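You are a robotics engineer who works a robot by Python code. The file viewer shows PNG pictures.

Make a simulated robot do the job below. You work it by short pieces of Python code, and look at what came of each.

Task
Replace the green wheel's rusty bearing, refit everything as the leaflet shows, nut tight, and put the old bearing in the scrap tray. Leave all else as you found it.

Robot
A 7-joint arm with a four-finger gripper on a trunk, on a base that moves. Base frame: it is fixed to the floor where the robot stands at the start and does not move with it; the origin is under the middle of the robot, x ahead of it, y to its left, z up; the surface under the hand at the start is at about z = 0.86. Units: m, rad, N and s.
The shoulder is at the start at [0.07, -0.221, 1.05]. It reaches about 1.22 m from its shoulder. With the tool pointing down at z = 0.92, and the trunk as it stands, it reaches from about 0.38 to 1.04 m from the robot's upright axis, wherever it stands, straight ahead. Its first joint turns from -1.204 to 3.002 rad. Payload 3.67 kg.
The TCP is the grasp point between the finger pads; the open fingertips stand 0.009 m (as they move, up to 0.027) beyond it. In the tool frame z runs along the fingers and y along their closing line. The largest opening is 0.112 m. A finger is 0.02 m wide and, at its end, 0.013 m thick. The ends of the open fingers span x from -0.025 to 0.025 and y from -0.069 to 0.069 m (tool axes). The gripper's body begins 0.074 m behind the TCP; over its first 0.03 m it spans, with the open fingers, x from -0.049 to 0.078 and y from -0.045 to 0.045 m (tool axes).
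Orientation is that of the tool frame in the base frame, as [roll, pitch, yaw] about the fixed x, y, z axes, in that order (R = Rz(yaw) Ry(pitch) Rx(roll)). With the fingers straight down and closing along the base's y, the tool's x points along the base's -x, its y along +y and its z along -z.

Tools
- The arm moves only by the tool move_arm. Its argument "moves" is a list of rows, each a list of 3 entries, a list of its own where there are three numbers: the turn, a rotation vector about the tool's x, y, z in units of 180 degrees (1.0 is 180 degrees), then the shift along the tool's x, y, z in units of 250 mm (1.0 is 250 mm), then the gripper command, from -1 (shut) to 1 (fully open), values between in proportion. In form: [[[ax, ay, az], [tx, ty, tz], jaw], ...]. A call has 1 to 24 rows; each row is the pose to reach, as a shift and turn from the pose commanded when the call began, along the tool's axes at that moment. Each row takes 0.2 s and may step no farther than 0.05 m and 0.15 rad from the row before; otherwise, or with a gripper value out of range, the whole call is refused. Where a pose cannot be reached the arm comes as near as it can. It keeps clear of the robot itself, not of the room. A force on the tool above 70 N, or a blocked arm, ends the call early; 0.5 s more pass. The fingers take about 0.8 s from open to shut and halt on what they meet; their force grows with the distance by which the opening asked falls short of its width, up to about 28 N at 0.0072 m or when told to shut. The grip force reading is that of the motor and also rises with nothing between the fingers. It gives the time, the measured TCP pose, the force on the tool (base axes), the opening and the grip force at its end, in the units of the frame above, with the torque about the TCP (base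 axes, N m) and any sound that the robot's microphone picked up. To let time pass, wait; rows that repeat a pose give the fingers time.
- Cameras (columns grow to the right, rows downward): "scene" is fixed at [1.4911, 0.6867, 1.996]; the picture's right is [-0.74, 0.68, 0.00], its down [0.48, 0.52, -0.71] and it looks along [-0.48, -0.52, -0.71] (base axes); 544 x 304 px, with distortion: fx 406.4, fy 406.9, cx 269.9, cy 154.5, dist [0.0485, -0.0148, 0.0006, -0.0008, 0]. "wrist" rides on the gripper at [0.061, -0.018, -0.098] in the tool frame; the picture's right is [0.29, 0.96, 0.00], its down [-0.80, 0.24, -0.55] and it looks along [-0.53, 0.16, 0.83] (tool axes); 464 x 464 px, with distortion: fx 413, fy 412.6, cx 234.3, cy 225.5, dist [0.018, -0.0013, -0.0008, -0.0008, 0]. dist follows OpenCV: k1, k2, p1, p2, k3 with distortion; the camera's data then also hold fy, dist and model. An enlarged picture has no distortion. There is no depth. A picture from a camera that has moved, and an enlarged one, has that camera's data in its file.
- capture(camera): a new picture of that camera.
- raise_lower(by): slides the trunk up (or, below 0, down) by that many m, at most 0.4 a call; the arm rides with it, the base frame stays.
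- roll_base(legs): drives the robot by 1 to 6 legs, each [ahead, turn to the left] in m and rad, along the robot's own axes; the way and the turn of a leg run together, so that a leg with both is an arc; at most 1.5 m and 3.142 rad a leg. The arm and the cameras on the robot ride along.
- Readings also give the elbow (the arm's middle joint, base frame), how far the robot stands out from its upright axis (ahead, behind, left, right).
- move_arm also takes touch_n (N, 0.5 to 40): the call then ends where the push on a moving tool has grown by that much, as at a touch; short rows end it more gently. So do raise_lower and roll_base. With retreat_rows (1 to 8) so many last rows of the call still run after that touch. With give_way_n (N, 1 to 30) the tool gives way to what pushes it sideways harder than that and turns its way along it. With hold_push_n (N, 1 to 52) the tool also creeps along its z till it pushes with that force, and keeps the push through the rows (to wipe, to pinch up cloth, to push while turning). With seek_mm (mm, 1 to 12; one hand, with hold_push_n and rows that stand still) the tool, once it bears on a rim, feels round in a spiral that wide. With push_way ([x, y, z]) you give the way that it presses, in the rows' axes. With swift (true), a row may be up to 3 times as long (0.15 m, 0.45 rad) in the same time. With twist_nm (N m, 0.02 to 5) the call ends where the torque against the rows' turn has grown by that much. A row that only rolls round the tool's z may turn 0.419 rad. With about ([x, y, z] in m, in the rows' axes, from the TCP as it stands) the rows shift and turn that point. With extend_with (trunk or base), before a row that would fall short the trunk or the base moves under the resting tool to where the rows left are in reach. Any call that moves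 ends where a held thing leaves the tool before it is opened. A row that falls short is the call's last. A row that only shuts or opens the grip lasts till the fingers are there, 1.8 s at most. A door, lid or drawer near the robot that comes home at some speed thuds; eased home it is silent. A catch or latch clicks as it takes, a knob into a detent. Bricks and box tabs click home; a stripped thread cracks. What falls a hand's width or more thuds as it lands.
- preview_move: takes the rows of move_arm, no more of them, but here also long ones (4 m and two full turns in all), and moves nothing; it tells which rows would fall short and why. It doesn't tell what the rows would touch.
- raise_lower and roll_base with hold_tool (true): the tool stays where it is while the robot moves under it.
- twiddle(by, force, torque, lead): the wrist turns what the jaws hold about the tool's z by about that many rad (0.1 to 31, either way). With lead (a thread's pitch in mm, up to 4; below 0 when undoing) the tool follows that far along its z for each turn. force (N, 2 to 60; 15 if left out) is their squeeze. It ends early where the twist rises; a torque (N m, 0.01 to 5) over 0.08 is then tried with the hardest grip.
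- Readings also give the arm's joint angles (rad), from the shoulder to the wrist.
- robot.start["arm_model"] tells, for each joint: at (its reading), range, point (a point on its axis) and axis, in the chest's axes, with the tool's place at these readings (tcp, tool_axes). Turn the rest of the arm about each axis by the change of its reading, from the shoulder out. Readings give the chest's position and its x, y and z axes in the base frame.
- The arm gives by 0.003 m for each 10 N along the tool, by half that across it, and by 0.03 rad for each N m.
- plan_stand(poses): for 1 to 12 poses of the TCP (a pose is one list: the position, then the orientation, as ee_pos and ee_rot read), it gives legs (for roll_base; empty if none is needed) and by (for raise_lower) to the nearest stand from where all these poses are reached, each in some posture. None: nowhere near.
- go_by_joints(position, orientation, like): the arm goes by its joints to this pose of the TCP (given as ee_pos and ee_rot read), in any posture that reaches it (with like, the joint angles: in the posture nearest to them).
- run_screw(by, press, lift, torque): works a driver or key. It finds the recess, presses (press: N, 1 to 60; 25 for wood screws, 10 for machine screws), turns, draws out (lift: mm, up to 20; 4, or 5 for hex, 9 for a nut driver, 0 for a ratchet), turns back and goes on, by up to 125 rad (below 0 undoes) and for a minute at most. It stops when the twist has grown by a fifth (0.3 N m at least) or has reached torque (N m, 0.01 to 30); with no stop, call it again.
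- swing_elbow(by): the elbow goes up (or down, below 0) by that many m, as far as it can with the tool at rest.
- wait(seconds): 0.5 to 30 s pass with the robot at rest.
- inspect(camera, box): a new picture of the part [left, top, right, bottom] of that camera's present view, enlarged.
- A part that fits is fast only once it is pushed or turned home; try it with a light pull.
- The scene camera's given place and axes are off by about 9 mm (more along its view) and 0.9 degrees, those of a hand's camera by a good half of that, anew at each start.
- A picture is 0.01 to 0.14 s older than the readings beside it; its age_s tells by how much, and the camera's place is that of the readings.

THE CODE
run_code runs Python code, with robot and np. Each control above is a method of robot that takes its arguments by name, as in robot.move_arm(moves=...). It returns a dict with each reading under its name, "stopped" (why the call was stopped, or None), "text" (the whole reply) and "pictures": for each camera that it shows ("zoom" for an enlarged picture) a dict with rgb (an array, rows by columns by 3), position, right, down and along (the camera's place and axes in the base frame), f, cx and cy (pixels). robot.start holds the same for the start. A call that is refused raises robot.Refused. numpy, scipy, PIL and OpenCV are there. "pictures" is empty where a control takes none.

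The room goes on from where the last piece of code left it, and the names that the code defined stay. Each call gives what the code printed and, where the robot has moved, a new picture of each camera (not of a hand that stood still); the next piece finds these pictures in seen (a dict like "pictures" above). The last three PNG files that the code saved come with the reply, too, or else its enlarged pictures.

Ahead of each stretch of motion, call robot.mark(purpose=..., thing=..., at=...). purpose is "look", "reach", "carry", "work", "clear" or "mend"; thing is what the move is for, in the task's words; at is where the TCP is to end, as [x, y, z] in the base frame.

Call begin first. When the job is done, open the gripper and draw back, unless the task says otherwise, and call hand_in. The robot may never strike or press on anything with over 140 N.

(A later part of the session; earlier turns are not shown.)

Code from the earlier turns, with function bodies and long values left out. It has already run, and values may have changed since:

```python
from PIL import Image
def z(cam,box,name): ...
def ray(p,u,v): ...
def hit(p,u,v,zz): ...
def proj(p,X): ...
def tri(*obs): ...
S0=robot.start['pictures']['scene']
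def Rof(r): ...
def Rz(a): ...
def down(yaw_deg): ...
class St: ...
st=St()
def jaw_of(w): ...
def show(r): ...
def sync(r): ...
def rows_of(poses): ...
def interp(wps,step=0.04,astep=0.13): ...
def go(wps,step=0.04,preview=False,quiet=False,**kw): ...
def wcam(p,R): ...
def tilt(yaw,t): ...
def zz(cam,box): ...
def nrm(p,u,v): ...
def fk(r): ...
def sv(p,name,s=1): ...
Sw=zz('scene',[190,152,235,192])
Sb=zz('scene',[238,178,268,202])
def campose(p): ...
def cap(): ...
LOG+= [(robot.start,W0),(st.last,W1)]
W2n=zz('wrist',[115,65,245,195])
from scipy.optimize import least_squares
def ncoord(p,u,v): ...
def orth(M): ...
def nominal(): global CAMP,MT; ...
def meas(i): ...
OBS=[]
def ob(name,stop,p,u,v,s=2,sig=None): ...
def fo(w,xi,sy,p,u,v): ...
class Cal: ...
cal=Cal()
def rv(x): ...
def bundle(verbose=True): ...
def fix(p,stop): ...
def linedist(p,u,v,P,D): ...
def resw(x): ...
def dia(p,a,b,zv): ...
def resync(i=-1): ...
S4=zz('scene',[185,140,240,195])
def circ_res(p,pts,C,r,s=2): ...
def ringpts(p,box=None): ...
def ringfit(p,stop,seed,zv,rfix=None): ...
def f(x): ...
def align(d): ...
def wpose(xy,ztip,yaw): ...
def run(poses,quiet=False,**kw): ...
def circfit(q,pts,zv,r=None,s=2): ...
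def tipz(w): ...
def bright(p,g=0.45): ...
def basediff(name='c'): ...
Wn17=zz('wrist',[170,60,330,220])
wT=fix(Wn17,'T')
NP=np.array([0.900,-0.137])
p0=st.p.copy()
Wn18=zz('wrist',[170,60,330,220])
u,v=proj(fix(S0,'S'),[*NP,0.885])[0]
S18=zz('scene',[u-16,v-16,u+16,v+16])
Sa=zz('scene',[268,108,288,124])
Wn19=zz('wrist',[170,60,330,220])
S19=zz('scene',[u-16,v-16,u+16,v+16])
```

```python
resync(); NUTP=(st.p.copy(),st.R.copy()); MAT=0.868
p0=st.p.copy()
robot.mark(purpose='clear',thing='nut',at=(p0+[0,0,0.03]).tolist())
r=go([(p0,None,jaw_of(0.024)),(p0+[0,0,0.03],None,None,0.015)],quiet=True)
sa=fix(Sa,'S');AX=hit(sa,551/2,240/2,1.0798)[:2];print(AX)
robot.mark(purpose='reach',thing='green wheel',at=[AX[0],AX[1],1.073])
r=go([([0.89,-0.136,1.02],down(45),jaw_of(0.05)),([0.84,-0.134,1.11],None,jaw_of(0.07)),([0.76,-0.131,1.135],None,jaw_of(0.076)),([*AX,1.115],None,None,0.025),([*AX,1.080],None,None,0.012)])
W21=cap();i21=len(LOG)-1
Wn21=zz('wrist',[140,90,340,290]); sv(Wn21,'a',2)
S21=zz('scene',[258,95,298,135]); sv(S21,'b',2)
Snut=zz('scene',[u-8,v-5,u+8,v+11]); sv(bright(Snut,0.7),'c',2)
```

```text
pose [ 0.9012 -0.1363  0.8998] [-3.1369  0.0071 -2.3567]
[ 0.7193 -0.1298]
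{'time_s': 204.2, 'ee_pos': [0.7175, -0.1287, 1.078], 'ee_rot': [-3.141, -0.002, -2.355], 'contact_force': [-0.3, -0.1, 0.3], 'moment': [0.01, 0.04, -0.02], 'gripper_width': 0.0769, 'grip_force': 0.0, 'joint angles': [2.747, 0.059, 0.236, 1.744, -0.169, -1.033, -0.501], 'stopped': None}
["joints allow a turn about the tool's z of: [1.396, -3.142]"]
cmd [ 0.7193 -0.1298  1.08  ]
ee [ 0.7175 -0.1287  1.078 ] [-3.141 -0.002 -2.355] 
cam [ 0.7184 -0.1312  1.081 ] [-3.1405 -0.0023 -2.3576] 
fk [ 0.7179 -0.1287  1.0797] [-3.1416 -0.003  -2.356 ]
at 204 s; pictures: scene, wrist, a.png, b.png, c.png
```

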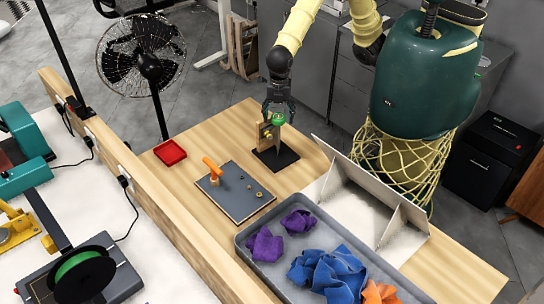

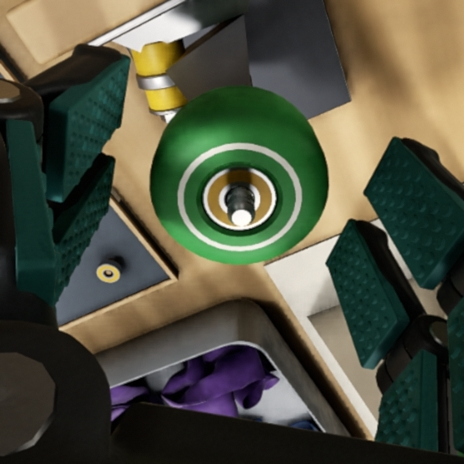

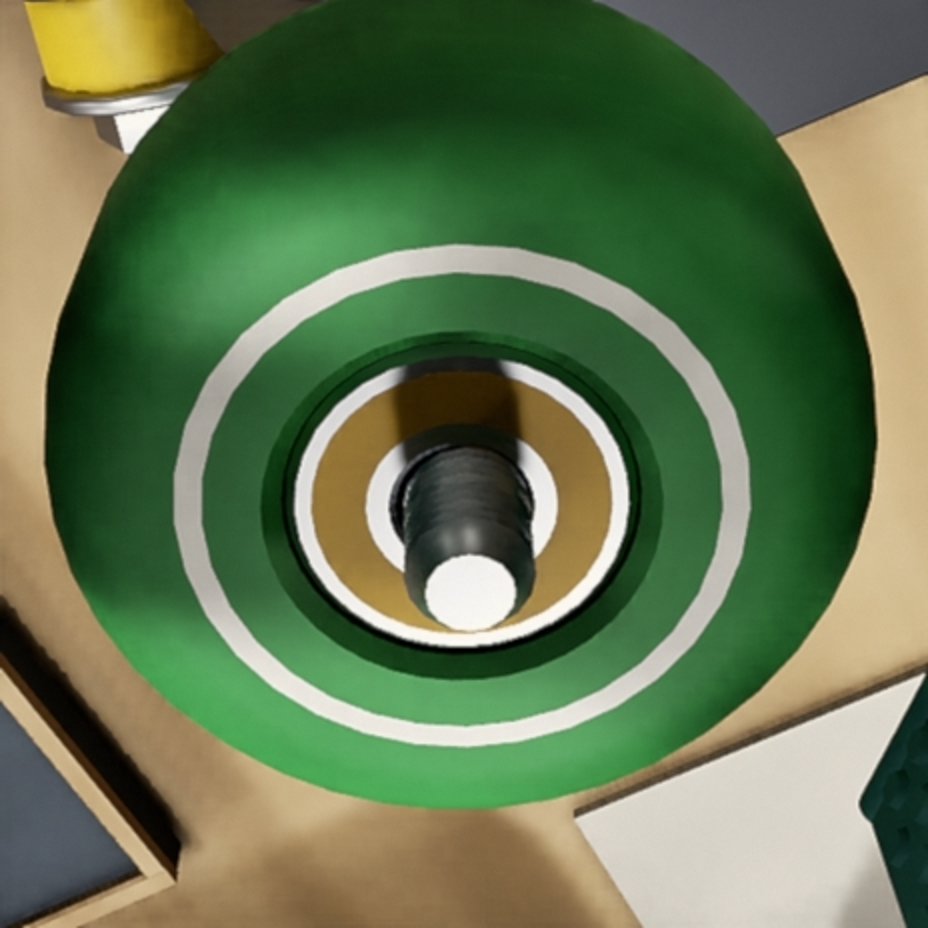

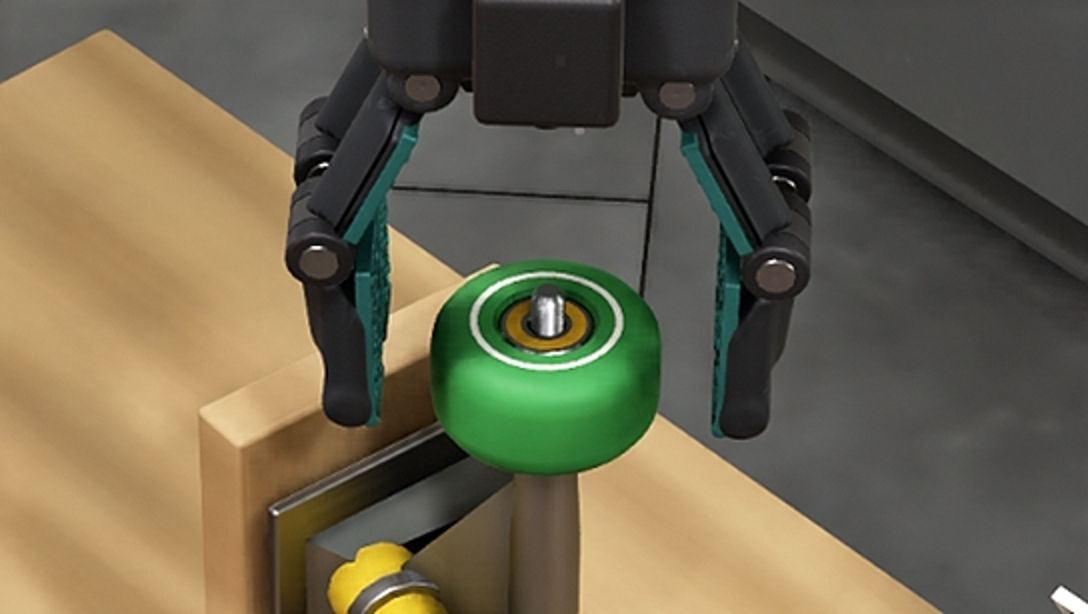

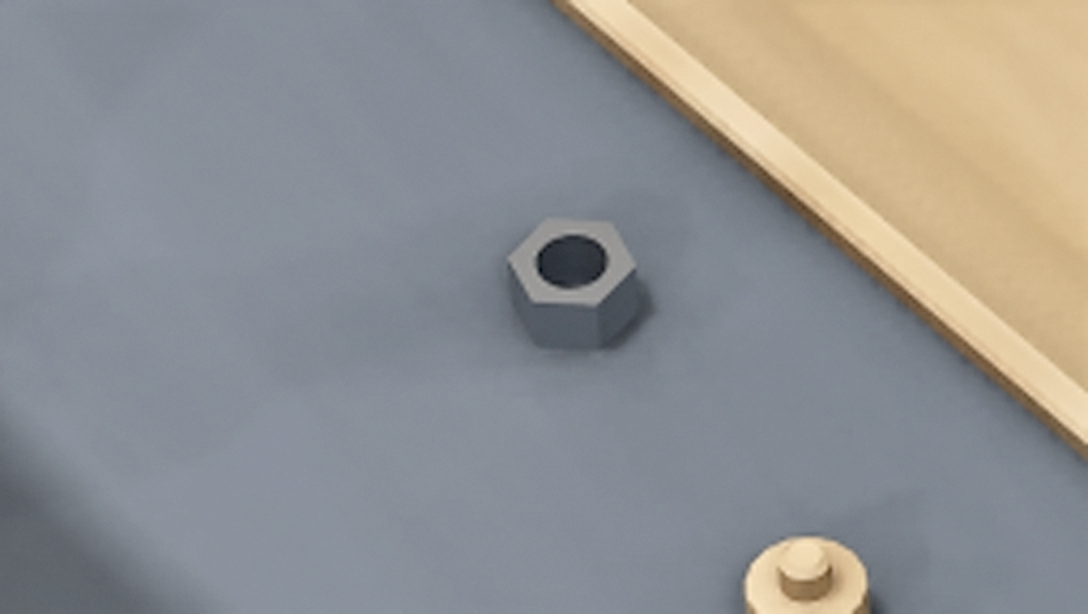

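```python
Wq=zz('wrist',[80,230,190,340]); sv(Wq,'a',2)
ob('axle2',i21,Wn21,470.5,592);ob('axle2','S',Sa,551,240);ob('mA',i21,Wn21,176,881);ob('nb',i21,W21,108.7,273,1)
bundle(False);print(cal.X['axle2'],cal.X['axle'],cal.X['ring']);resync()
rg=ringfit(W2n,2,(430,228),cal.X['ring'][2]);print(rg)
for zv in(1.0695,1.0705,1.0715): print(zv,ringfit(Wn21,i21,(460,258),zv))
w=fix(Wn21,i21)
for zv in(1.069,1.070):
  print(circfit(w,[(296,500),(463,357),(629,500),(463,647)],zv),circfit(w,[(390,508),(462,444),(535,510)],zv),circfit(w,[(284,500),(463,343),(641,500),(463,655)],zv))
s=fix(S21,'S');print('wheel bottom',[(zv,np.linalg.norm(hit(s,546/2,475/2,zv)[:2]-AX)) for zv in(1.040,1.043,1.046,1.05)])
print('board',tri((s,240/2,447/2),(fix(W21,i21),38,63)))
```

```text
[ 0.7192 -0.1306  1.0792] [ 0.719  -0.1298  1.0799] [ 0.7187 -0.1302  1.0708]
pose [ 0.7179 -0.1315  1.0792] [-3.1373 -0.0038 -2.359 ]
[ 0.719  -0.1296  0.017 ]
1.0695 [ 0.7198 -0.1303  0.0173]
1.0705 [ 0.7196 -0.1308  0.0171]
1.0715 [ 0.7193 -0.1314  0.0169]
[ 0.7197 -0.1305  0.0105] [ 0.7196 -0.1305  0.0046] [ 0.7196 -0.1306  0.0113]
[ 0.7194 -0.131   0.0104] [ 0.7194 -0.1311  0.0045] [ 0.7193 -0.1311  0.0112]
wheel bottom [(1.04, np.float64(0.019055418092321835)), (1.043, np.float64(0.022469302801591713)), (1.046, np.float64(0.025883288577510283)), (1.05, np.float64(0.0304353680432876))]
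board (array([ 0.7663, -0.1874,  1.0231]), [np.float64(0.0011142012833173346), np.float64(0.0011142012833175075)])
at 204 s; pictures: a.png
```

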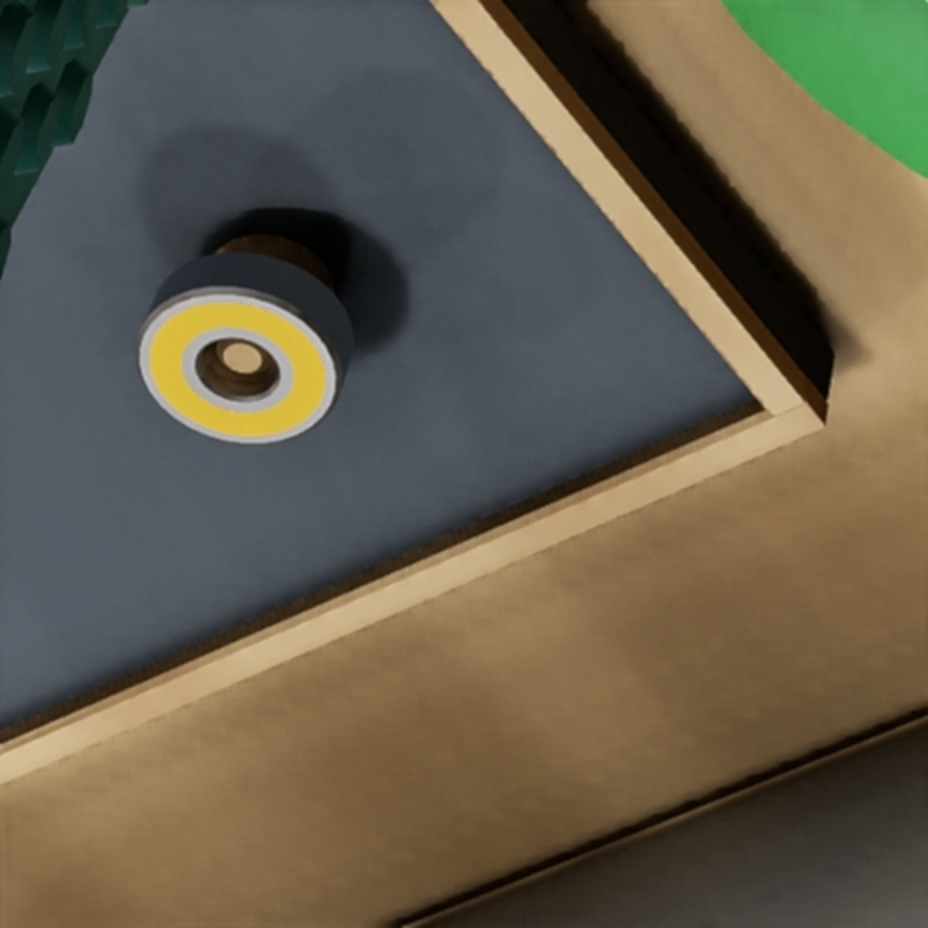

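```python
del OBS[-2:]
ob('mA',i21,Wq,826,425);ob('nb',i21,Wq,238,370);ob('peg2',i21,Wq,242,357.5)
bundle()
resync();print(meas(i21)[0])
Sb2=zz('scene',[238,178,268,202]);Image.fromarray((np.abs(Sb2['rgb'].astype(int)-Sb['rgb'])*3).clip(0,255).astype(np.uint8)).resize((1088,614)).save('a.png');sv(Sb2,'b',2)
```

```text
cost 45.565919830744456 94 
wrist [-0.0044 -0.0014  0.004  -0.0048  0.0008  0.006 ] [0.0004 0.0003 0.0009 0.002  0.0018 0.0012] 
scene [-0.0066 -0.0036  0.0078 -0.0063 -0.0097 -0.0018] 
fing [ 0.0049  0.0252  0.0004 -0.0004  0.    ] {0.0296: np.float64(0.026476518188745635), 0.0901: np.float64(0.017937410566761233), 0.1121: np.float64(0.008911453373645583)}
axle [ 0.719  -0.1298  1.0799] [0.0003 0.0003 0.0009]
axle2 [ 0.7192 -0.1309  1.079 ] [0.0004 0.0005 0.0009]
hold [ 0.9935 -0.1783  0.9007] [0.0007 0.0008 0.0014]
mA [0.8641 0.0178 0.8752] [0.0006 0.0006 0.0013]
mB [1.0436 0.0231 0.8747] [0.0008 0.0008 0.0013]
mC [ 1.0503 -0.2352  0.876 ] [0.0009 0.0009 0.0015]
mD [ 0.8709 -0.2403  0.8742] [0.0008 0.0008 0.0015]
nb [ 0.9099 -0.0257  0.8858] [0.0006 0.0006 0.0012]
nc [ 0.7147 -0.136   1.0787] [0.0003 0.0003 0.0009]
peg [ 0.9112 -0.0806  0.8836] [0.0006 0.0006 0.0012]
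peg2 [ 0.91   -0.0258  0.8839] [0.0006 0.0006 0.0012]
ring [ 0.7188 -0.1302  1.0707] [0.0003 0.0003 0.0009]
big [('mA', 20, array([ 0.1, -2.6]))]
fing res [-0.5 -0.1  0.1 -0.2  0.   0.2  0.5 -0.3 -0.4  0.7 -0.5  0.6 -0.1 -0.6
 -0.1 -0.1 -0.1  0.9  0.2 -0.3  0.5 -0.2  0.1  0.2 -0.4  0.2 -0.3  0.5
 -0.1 -1.  -0.6 -0.8  0.7 -0.5  0.2 -0.1  0.   0.7 -1.5 -0.3  0.8 -1.4
  1.6 -0.4 -0.1 -0.1  0.4  0.2  0.3  0.1]
pose [ 0.7177 -0.132   1.0794] [-3.1339 -0.0038 -2.3585]
[ 0.7179 -0.1296  1.0796]
at 204 s; pictures: a.png, b.png
```

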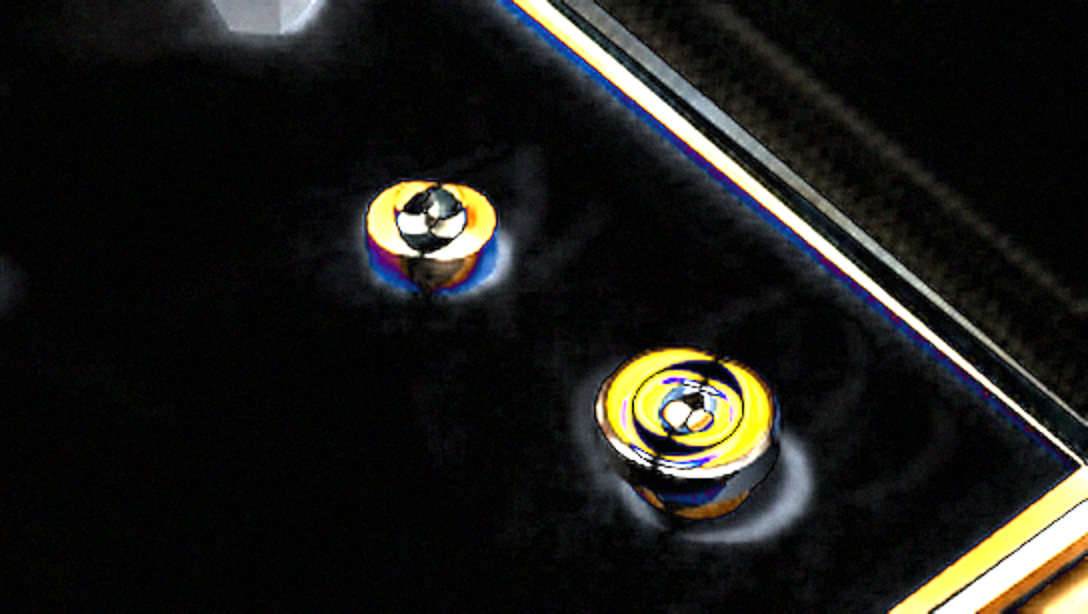

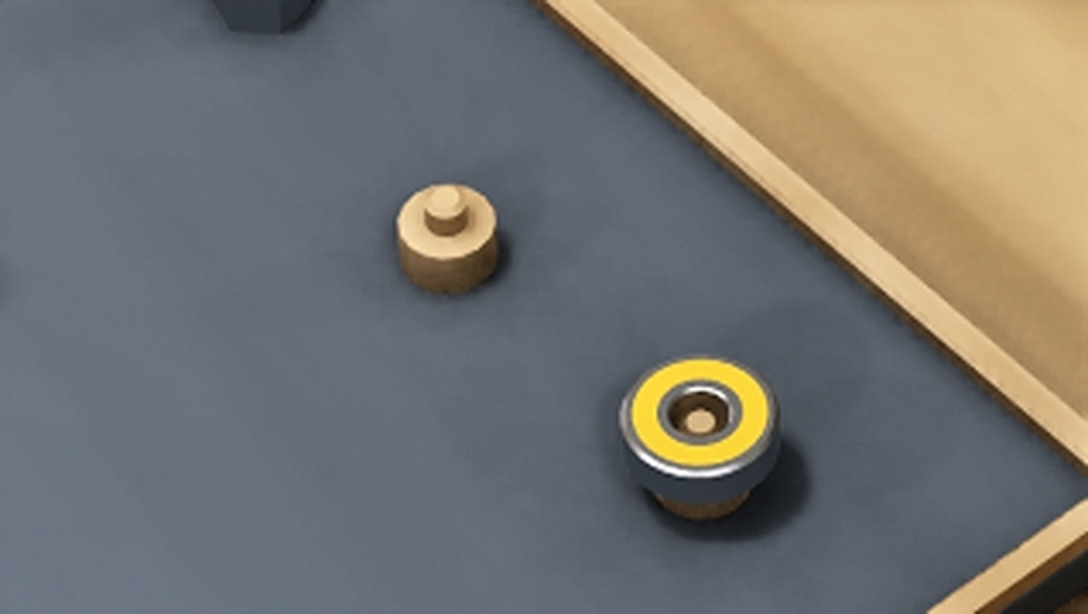

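```python
del OBS[-3:]
bundle(False);resync()
for n,p,uv in[('Sb',Sb,(416,194)),('S4',S4,(940,510)),('S18',S18,(679,513)),('S19',S19,(679,513)),('Snut',Snut,(805,553)),('Sb2',Sb2,(446,198))]:
    print(n,hit(fix(p,'S'),uv[0]/2,uv[1]/2,0.8832))
print('nut',hit(fix(Snut,'S'),572/2,262/2,0.876),NUTP[0])
Sw2=zz('scene',[190,152,235,192]); sv(Sw2,'a',2)
Image.fromarray((np.abs(Sw2['rgb'].astype(int)-Sw['rgb'])*2).clip(0,255).astype(np.uint8)).resize((1088,614)).save('b.png')
Sf=robot.capture(camera='scene')['pictures']['scene']
Image.fromarray((np.abs(Sf['rgb'].astype(int)-S0['rgb'])*3).clip(0,255).astype(np.uint8)).resize((1632,912)).save('c.png')
```

```text
pose [ 0.7182 -0.1298  1.0795] [-3.141  -0.0024 -2.3561]
Sb [ 0.9109 -0.081   0.8832]
S4 [ 0.9109 -0.0809  0.8832]
S18 [ 0.9112 -0.0804  0.8832]
S19 [ 0.9112 -0.0804  0.8832]
Snut [ 0.908  -0.0778  0.8832]
Sb2 [ 0.9082 -0.0776  0.8832]
nut [ 0.8958 -0.1348  0.876 ] [ 0.9012 -0.1363  0.8998]
at 204 s; pictures: a.png, b.png, c.png
```

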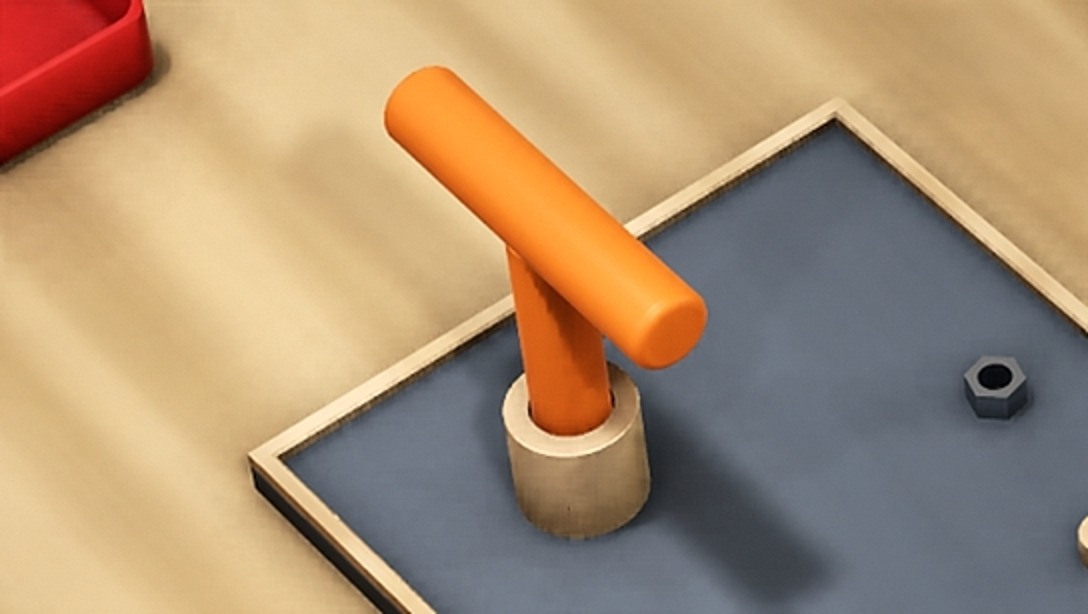

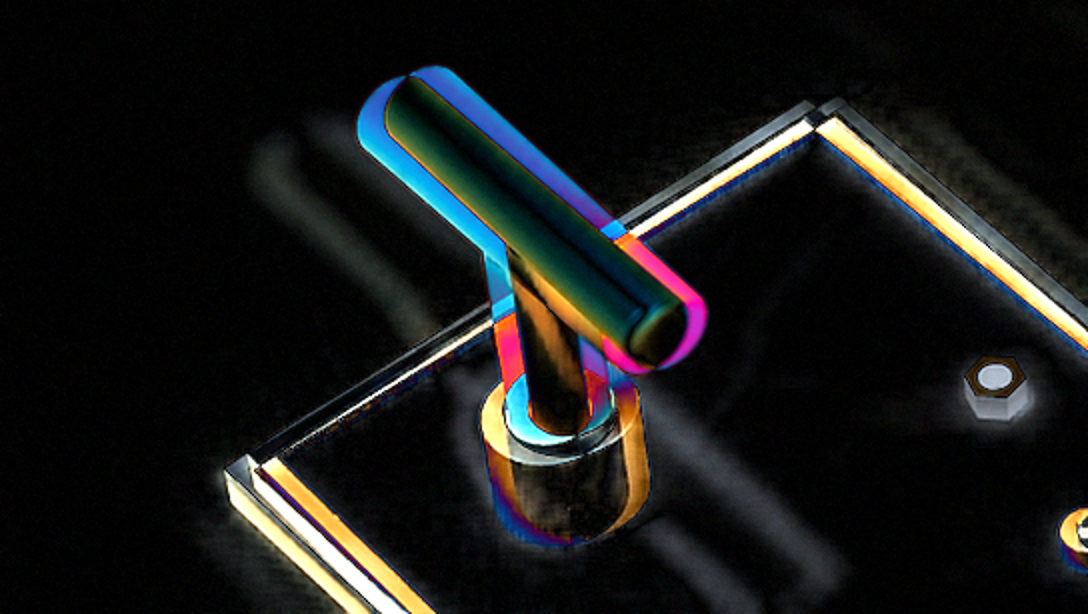

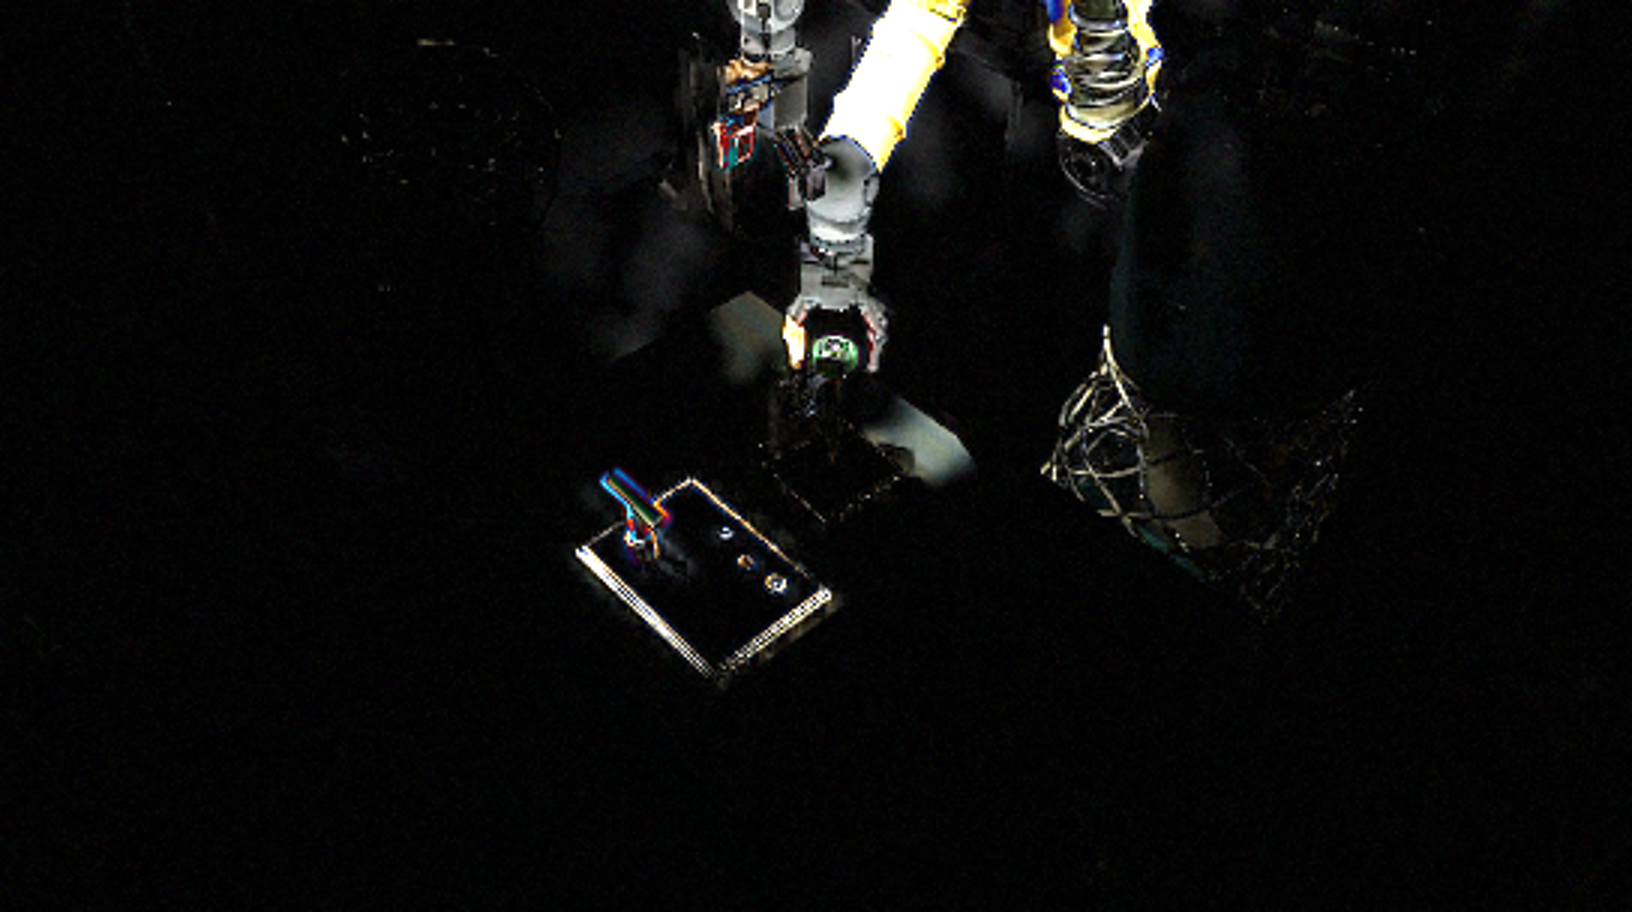

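```python
c=ringfit(Wn21,i21,(460,258),1.0706);print(c,cal.X['axle2'])
WC=c[:2].copy()
r=go([([*WC,1.0725],down(45),jaw_of(0.062),0.003)],quiet=True)
W22=cap();i22=len(LOG)-1
Wn22=zz('wrist',[140,110,340,310]); sv(Wn22,'a',2)
def ring_tool(p,zguess):
    q=fix(p,'T');lab,stt=ringpts(p)
    pts=proj(q,[[0.017*np.cos(a),0.017*np.sin(a),zguess] for a in np.linspace(0,6.28,200)]).astype(int)
    pts=pts[(pts>=0).all(1)&(pts<464).all(1)]
    ks=lab[pts[:,1],pts[:,0]];k=np.bincount(ks[ks>0]).argmax()
    v,u=np.nonzero(lab==k);D=np.c_[(u+.5-q['cx'])/q['f'],(v+.5-q['cy'])/q['f'],np.ones(len(u))]@np.array([q['right'],q['down'],q['along']])
    def rs(x):
        n=np.array([x[3],x[4],1.]);X=q['position']+D*(((x[:3]-q['position'])@n)/(D@n))[:,None];return np.r_[(np.linalg.norm(X-x[:3],axis=1)-0.01705)*1000,x[3:]*3000]
    return least_squares(rs,[0,0,zguess,0,0],x_scale=0.001).x
print(ring_tool(Wn21,0.009),ring_tool(Wn22,0.002))
```

```text
[ 0.72   -0.1289  0.0171] [ 0.7194 -0.1293  1.0803]
ee [ 0.719  -0.1299  1.0738] [ 3.14  -0.002 -2.358] 
cam [ 0.7204 -0.1288  1.0747] [ 3.1385 -0.0011 -2.3566] 
fk [ 0.7207 -0.1278  1.0741] [ 3.1403 -0.002  -2.3558]
[-0.0016 -0.0007  0.0084 -0.0001  0.    ] [ 0.001   0.0002  0.003  -0.0001  0.    ]
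at 205 s; pictures: scene, wrist, a.png
```

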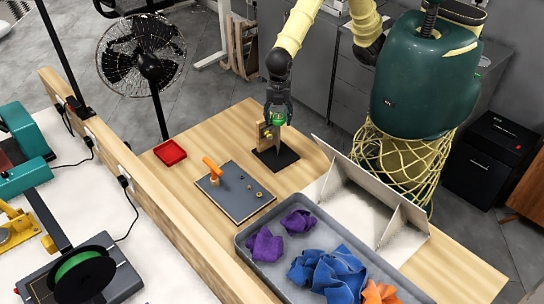

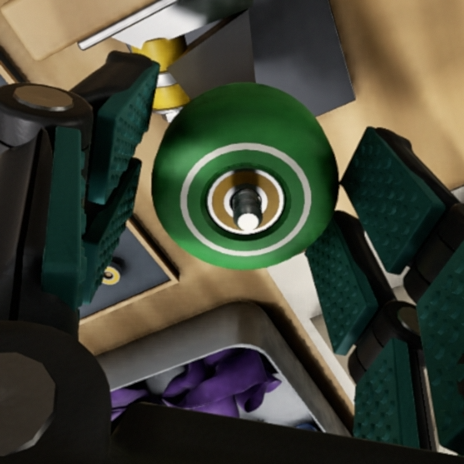

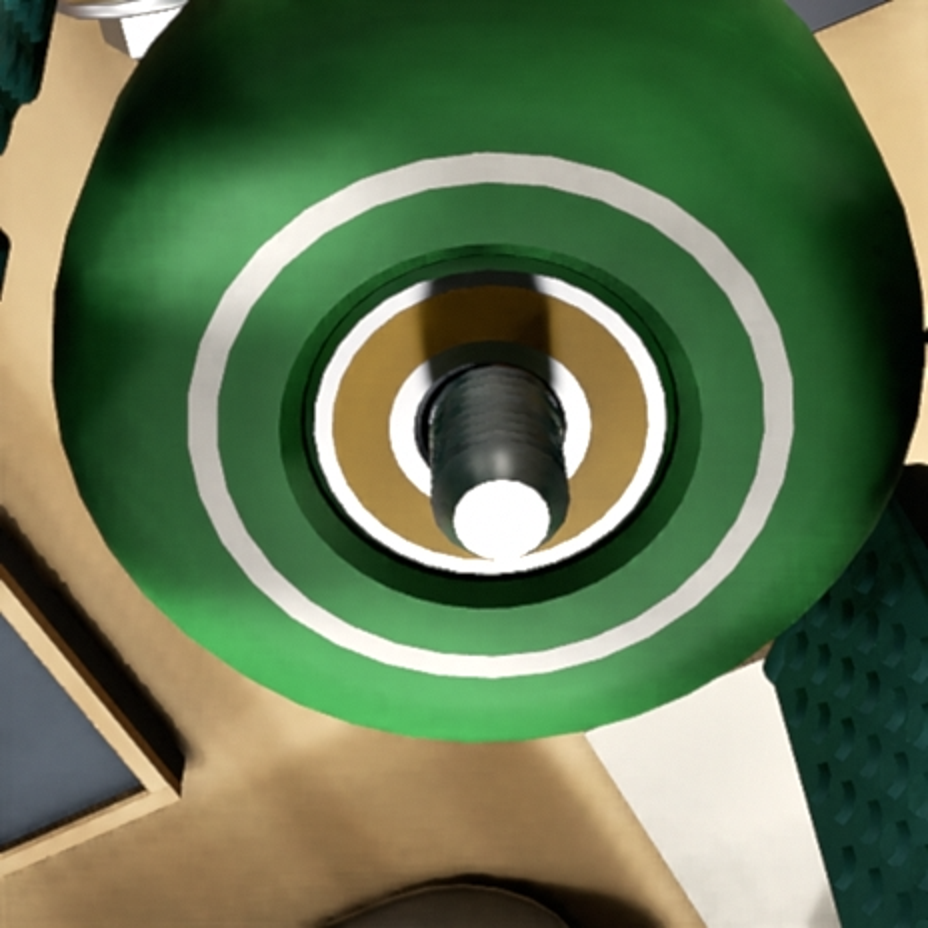

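```python
r=go([(st.p+st.R@[0.0008,0.0003,0],None,jaw_of(0.056)),(st.p+st.R@[0.0008,0.0003,0],None,jaw_of(0.052)),(st.p+st.R@[0.0008,0.0003,0],None,jaw_of(0.048)),(st.p+st.R@[0.0008,0.0003,0],None,None)])
W23=cap();i23=len(LOG)-1
Wn23=zz('wrist',[140,110,340,310]); sv(Wn23,'a',2);print(ring_tool(Wn23,0.003))
basediff();
```

```text
{'time_s': 206.5, 'ee_pos': [0.72, -0.1295, 1.0734], 'ee_rot': [3.139, -0.002, -2.357], 'contact_force': [-0.5, 0.7, 0.2], 'moment': [-0.02, 0.04, 0.02], 'gripper_width': 0.0522, 'grip_force': 14.7, 'joint angles': [2.738, 0.059, 0.236, 1.744, -0.169, -1.025, -0.501], 'stopped': None}
['mean force: [-0.51, -0.1, 0.08]', "joints allow a turn about the tool's z of: [1.396, -3.142]"]
cmd [ 0.7192 -0.1293  1.0725]
ee [ 0.72   -0.1295  1.0734] [ 3.139 -0.002 -2.357] 
cam [ 0.7203 -0.1306  1.0717] [ 3.1385 -0.0016 -2.3563] 
fk [ 0.7198 -0.1282  1.074 ] [ 3.1392 -0.0023 -2.3559]
[-0.0002 -0.0001  0.0023 -0.0001 -0.    ]
at 207 s; pictures: scene, wrist, a.png, c.png
```

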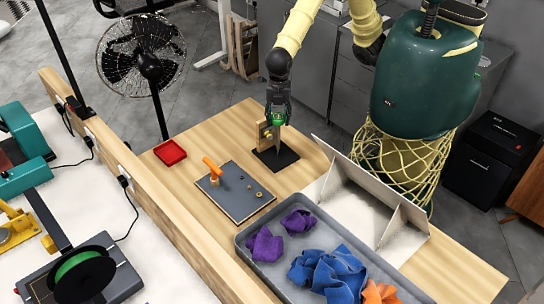

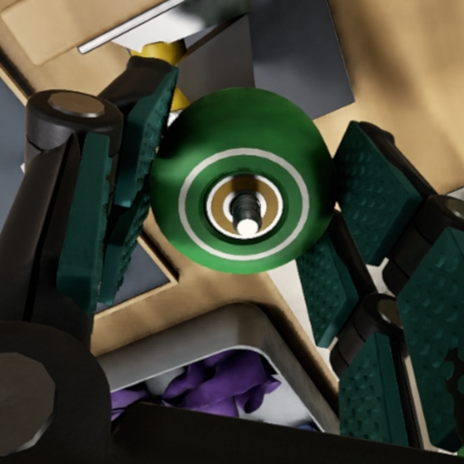

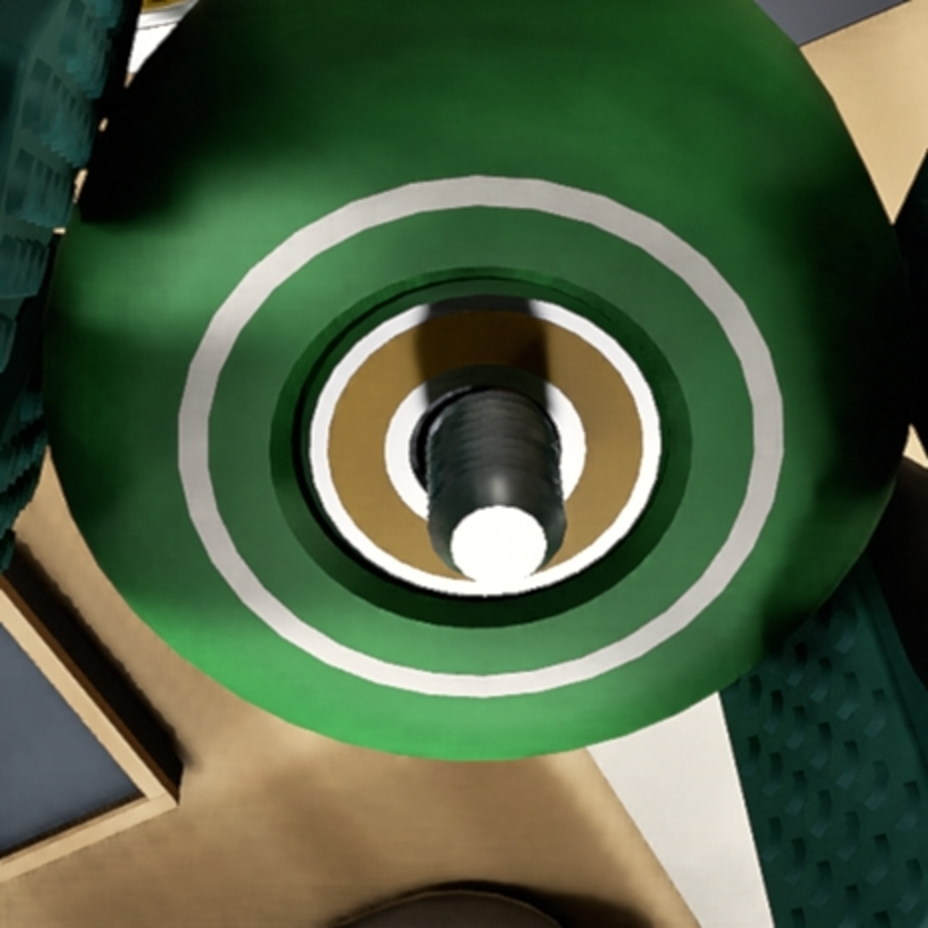

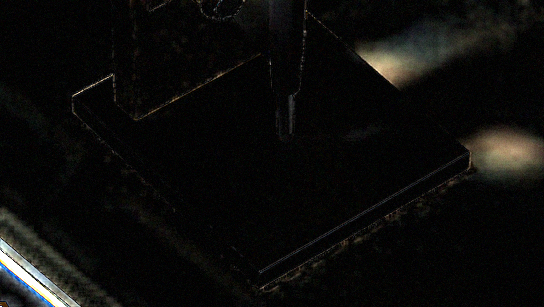

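```python
WHEELGRIP=meas(i23); WH=np.array([0.978,-0.048])
robot.mark(purpose='carry',thing='green wheel',at=[WH[0],WH[1],0.898])
p0=st.p+st.R@[0,0.0003,0]
r=go([(p0+[0,0,0.012],None,None,0.003),(p0+[0,0,0.048],None,None,0.005)],touch_n=5)
W24=cap();i24=len(LOG)-1
Wn24=zz('wrist',[140,110,340,310]); sv(Wn24,'a',2);print(ring_tool(Wn24,0.003))
S24=zz('scene',[258,95,298,135]); sv(S24,'b',2)
```

```text
{'time_s': 209.6, 'ee_pos': [0.7193, -0.1302, 1.1207], 'ee_rot': [3.139, -0.002, -2.357], 'contact_force': [-0.4, -0.3, -0.6], 'moment': [-0.03, 0.03, -0.02], 'gripper_width': 0.0522, 'grip_force': 14.7, 'joint angles': [2.775, 0.065, 0.243, 1.693, -0.162, -1.114, -0.506], 'stopped': None}
["joints allow a turn about the tool's z of: [1.396, -3.142]"]
cmd [ 0.719  -0.1291  1.1205]
ee [ 0.7193 -0.1302  1.1207] [ 3.139 -0.002 -2.357] 
cam [ 0.7211 -0.1302  1.1213] [ 3.1398 -0.0007 -2.3566] 
fk [ 0.7202 -0.1288  1.121 ] [ 3.1393 -0.003  -2.3574]
[-0.0002 -0.0001  0.0023 -0.0001 -0.    ]
at 210 s; pictures: scene, wrist, a.png, b.png
```

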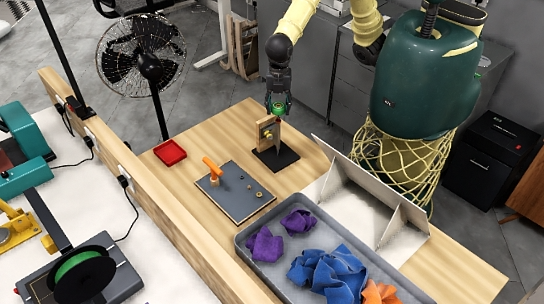

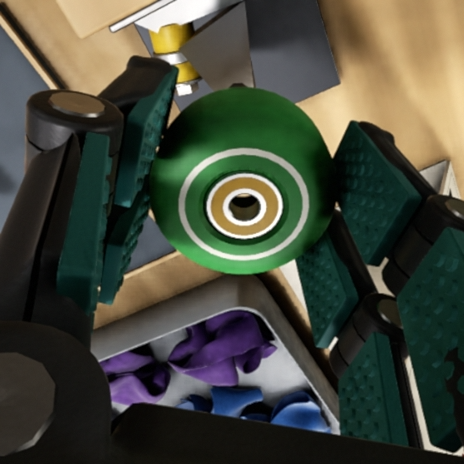

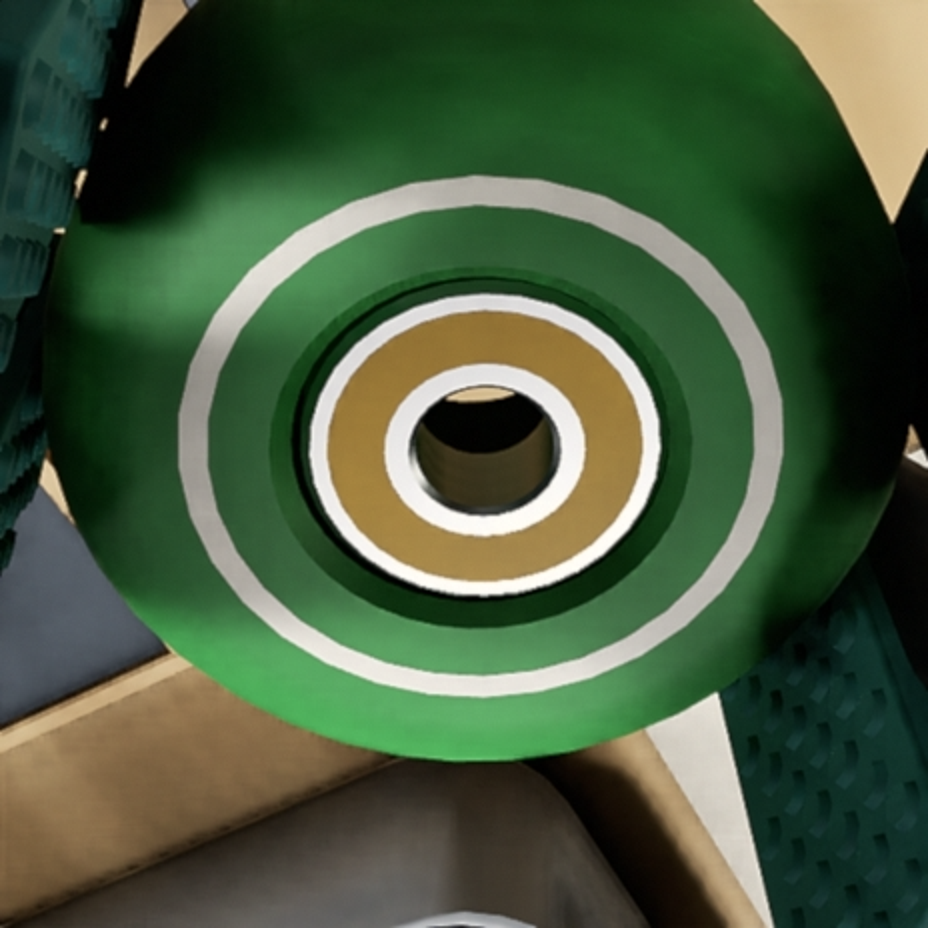

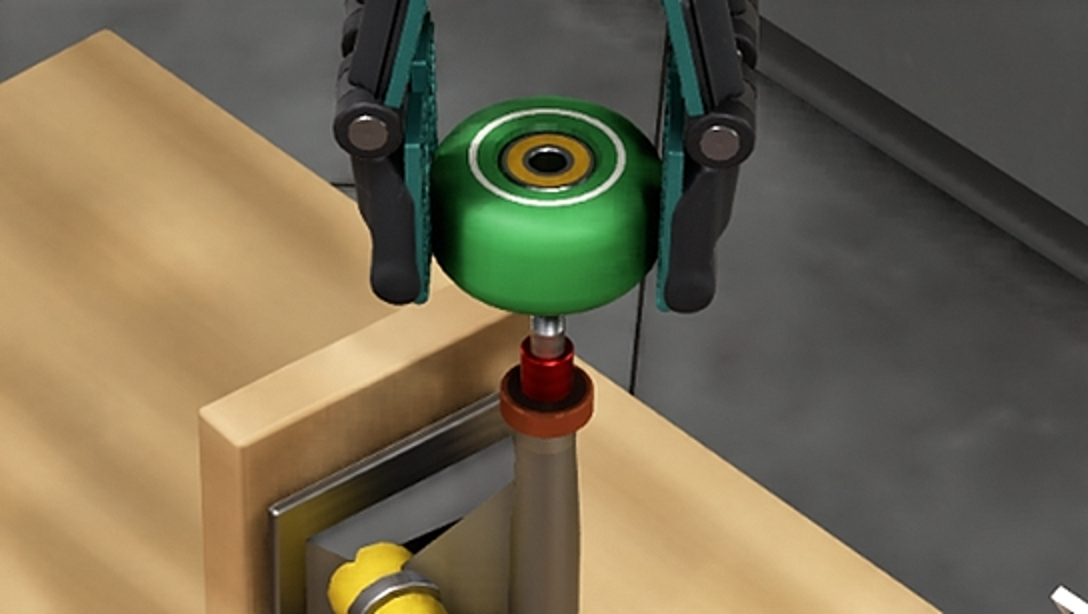

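```python
resync(); WH=np.array([0.983,-0.048])
robot.mark(purpose='carry',thing='green wheel',at=[WH[0],WH[1],0.898])
r=go([([0.74,-0.123,1.125],down(43),None,0.02),([0.86,-0.085,1.10],down(32),None,0.035),([0.955,-0.056,1.02],down(23),None,0.035),([*WH,0.95],down(20),None,0.03),([*WH,0.908],None,None,0.015)],quiet=True)
W25=cap();resync()
r=go([([*WH,0.902],down(20),None,0.003),([*WH,0.893],None,None,0.001)],touch_n=3.5)
W26=cap();i26=len(LOG)-1
Wn26=zz('wrist',[140,110,340,310]); print(ring_tool(Wn26,0.003))
def szoom(X,h=16):
    u,v=proj(fix(S0,'S'),X)[0]; return zz('scene',[u-h,v-h,u+h,v+h])
sv(szoom([*WH,0.89],22),'a',2)
Sax=szoom([*AX,1.062],9);sv(Sax,'b',2)
```

```text
pose [ 0.7202 -0.1297  1.121 ] [ 3.1394 -0.0019 -2.357 ]
ee [ 0.9829 -0.0475  0.9087] [-3.141  0.001 -2.79 ] 
cam [ 0.983  -0.0472  0.9102] [ 3.1409 -0.001  -2.7881] 
fk [ 0.9833 -0.0462  0.9092] [-3.1401 -0.0003 -2.7883]
pose [ 0.9831 -0.047   0.9094] [-3.1411 -0.0001 -2.7888]
{'time_s': 215.6, 'ee_pos': [0.9817, -0.0493, 0.8995], 'ee_rot': [-3.141, -0.001, -2.79], 'contact_force': [0.5, -1.5, 0.9], 'moment': [0.01, 0.02, 0.03], 'gripper_width': 0.0522, 'grip_force': 14.6, 'joint angles': [2.087, -0.143, 0.136, 0.911, -0.051, -1.173, -0.141], 'stopped': "stopped in row 9: the force on the tool changed by as much as was asked; the commanded pose now lies on the row's line, as far along as the tool got"}
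["joints allow a turn about the tool's z of: [2.443, -3.142]", "stopped in row 9: the force on the tool changed by as much as was asked; the commanded pose now lies on the row's line, as far along as the tool got"]
cmd [ 0.9817 -0.0493  0.8995]
ee [ 0.9817 -0.0493  0.8995] [-3.141 -0.001 -2.79 ] 
cam [ 0.9824 -0.0495  0.8993] [ 3.1399 -0.0014 -2.7884] 
fk [ 0.9823 -0.0474  0.8989] [ 3.1402 -0.0015 -2.7896]
[ 0.0022 -0.0007 -0.0008 -0.0001 -0.    ]
at 216 s; pictures: scene, wrist, a.png, b.png
```

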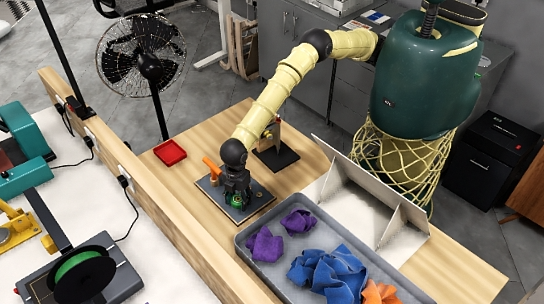

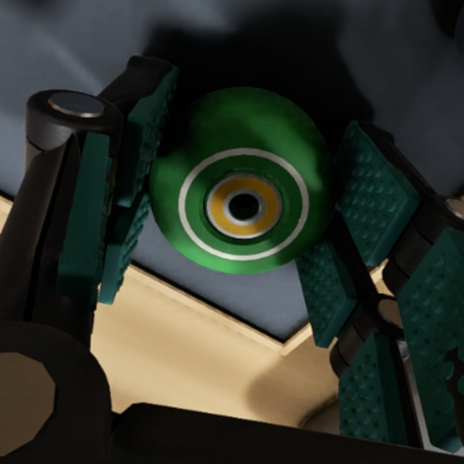

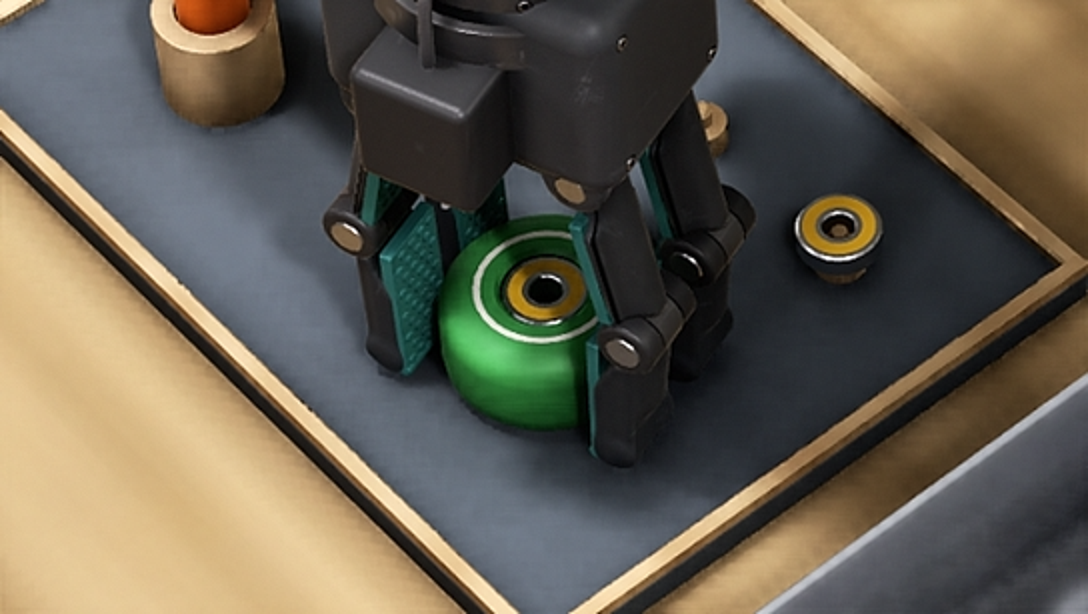

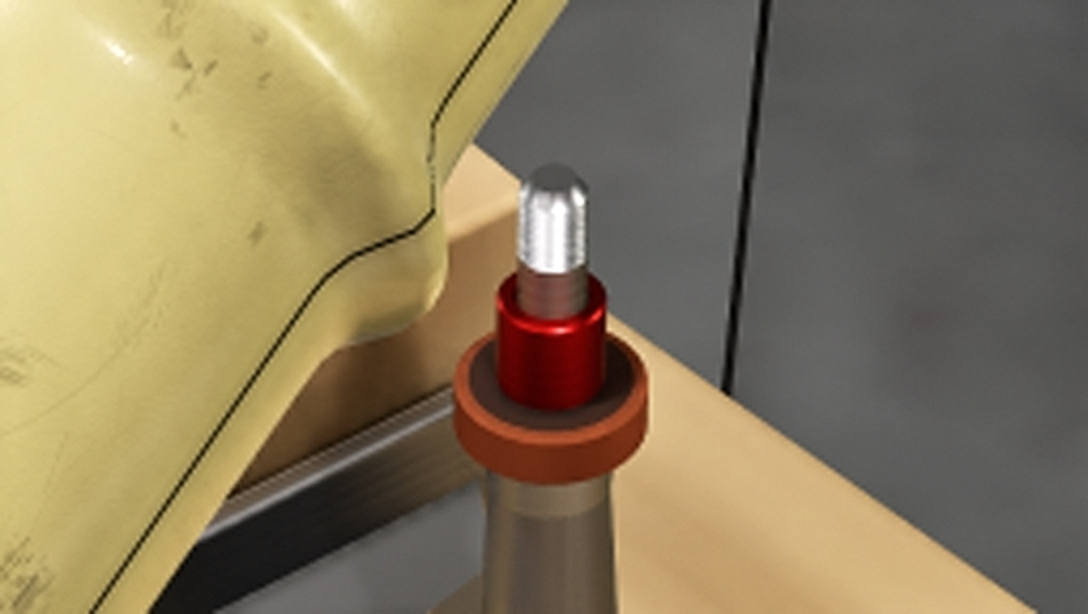

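```python
sx=fix(Sax,'S');AX=hit(sx,552/2,177/2,1.0799)[:2];print(AX)
def zon(q,u,v,xy,r=0):
    from scipy.optimize import brentq
    d=np.array(q['position'][:2])-xy;d/=np.linalg.norm(d)
    return brentq(lambda zv:(hit(q,u/2,v/2,zv)[:2]-xy)@d-r,0.8,1.2)
print('spacer top',zon(sx,552,298,AX),'bearing top',zon(sx,551,383,AX),zon(sx,551,440,AX,0.0108),'bottom',zon(sx,551,485,AX,0.0108),dia(sx,(497,300),(607,300),1.062),dia(sx,(453,390),(649,390),1.052))
resync(); WHP=(st.p.copy(),st.R.copy());p0=st.p.copy()
robot.mark(purpose='clear',thing='green wheel',at=(p0+[0,0,0.045]).tolist())
r=go([(p0,None,jaw_of(0.066)),(p0+[0,0,0.045],None,None,0.023)],quiet=True)
robot.mark(purpose='reach',thing='rusty bearing',at=[AX[0],AX[1],1.071])
r=go([([0.95,-0.058,1.03],down(24),jaw_of(0.06)),([0.86,-0.085,1.11],down(33),jaw_of(0.05)),([0.76,-0.117,1.13],down(42),jaw_of(0.04)),([*AX,1.113],down(45),jaw_of(0.036),0.025),([*AX,1.083],None,None,0.012)])
W27=cap();i27=len(LOG)-1
Wn27=zz('wrist',[180,115,310,245]); sv(bright(Wn27,0.7),'a',2)
S27=szoom([*AX,1.062],12);sv(S27,'b',2)
Sb3=zz('scene',[238,178,268,202]);sv(Sb3,'c',2)
```

```text
[ 0.7191 -0.1296]
spacer top 1.0623985534790352 bearing top 1.0499211601021767 1.0507719094769161 bottom 1.0441152735026469 0.012324093614536244 0.022026576221550697
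pose [ 0.9821 -0.0487  0.8992] [ 3.1408 -0.0013 -2.7893]
{'time_s': 220.3, 'ee_pos': [0.7179, -0.1293, 1.0824], 'ee_rot': [3.138, 0.005, -2.361], 'contact_force': [-0.4, 0.4, 0.5], 'moment': [0.0, -0.03, 0.01], 'gripper_width': 0.0365, 'grip_force': 0.2, 'joint angles': [2.747, 0.059, 0.237, 1.738, -0.164, -1.035, -0.497], 'stopped': None}
["joints allow a turn about the tool's z of: [1.396, -3.142]"]
cmd [ 0.7191 -0.1296  1.083 ]
ee [ 0.7179 -0.1293  1.0824] [ 3.138  0.005 -2.361] 
cam [ 0.7198 -0.1292  1.082 ] [ 3.1397  0.0049 -2.3633] 
fk [ 0.7197 -0.1272  1.0824] [ 3.1399  0.0027 -2.3624]
at 220 s; pictures: scene, wrist, a.png, b.png, c.png
```

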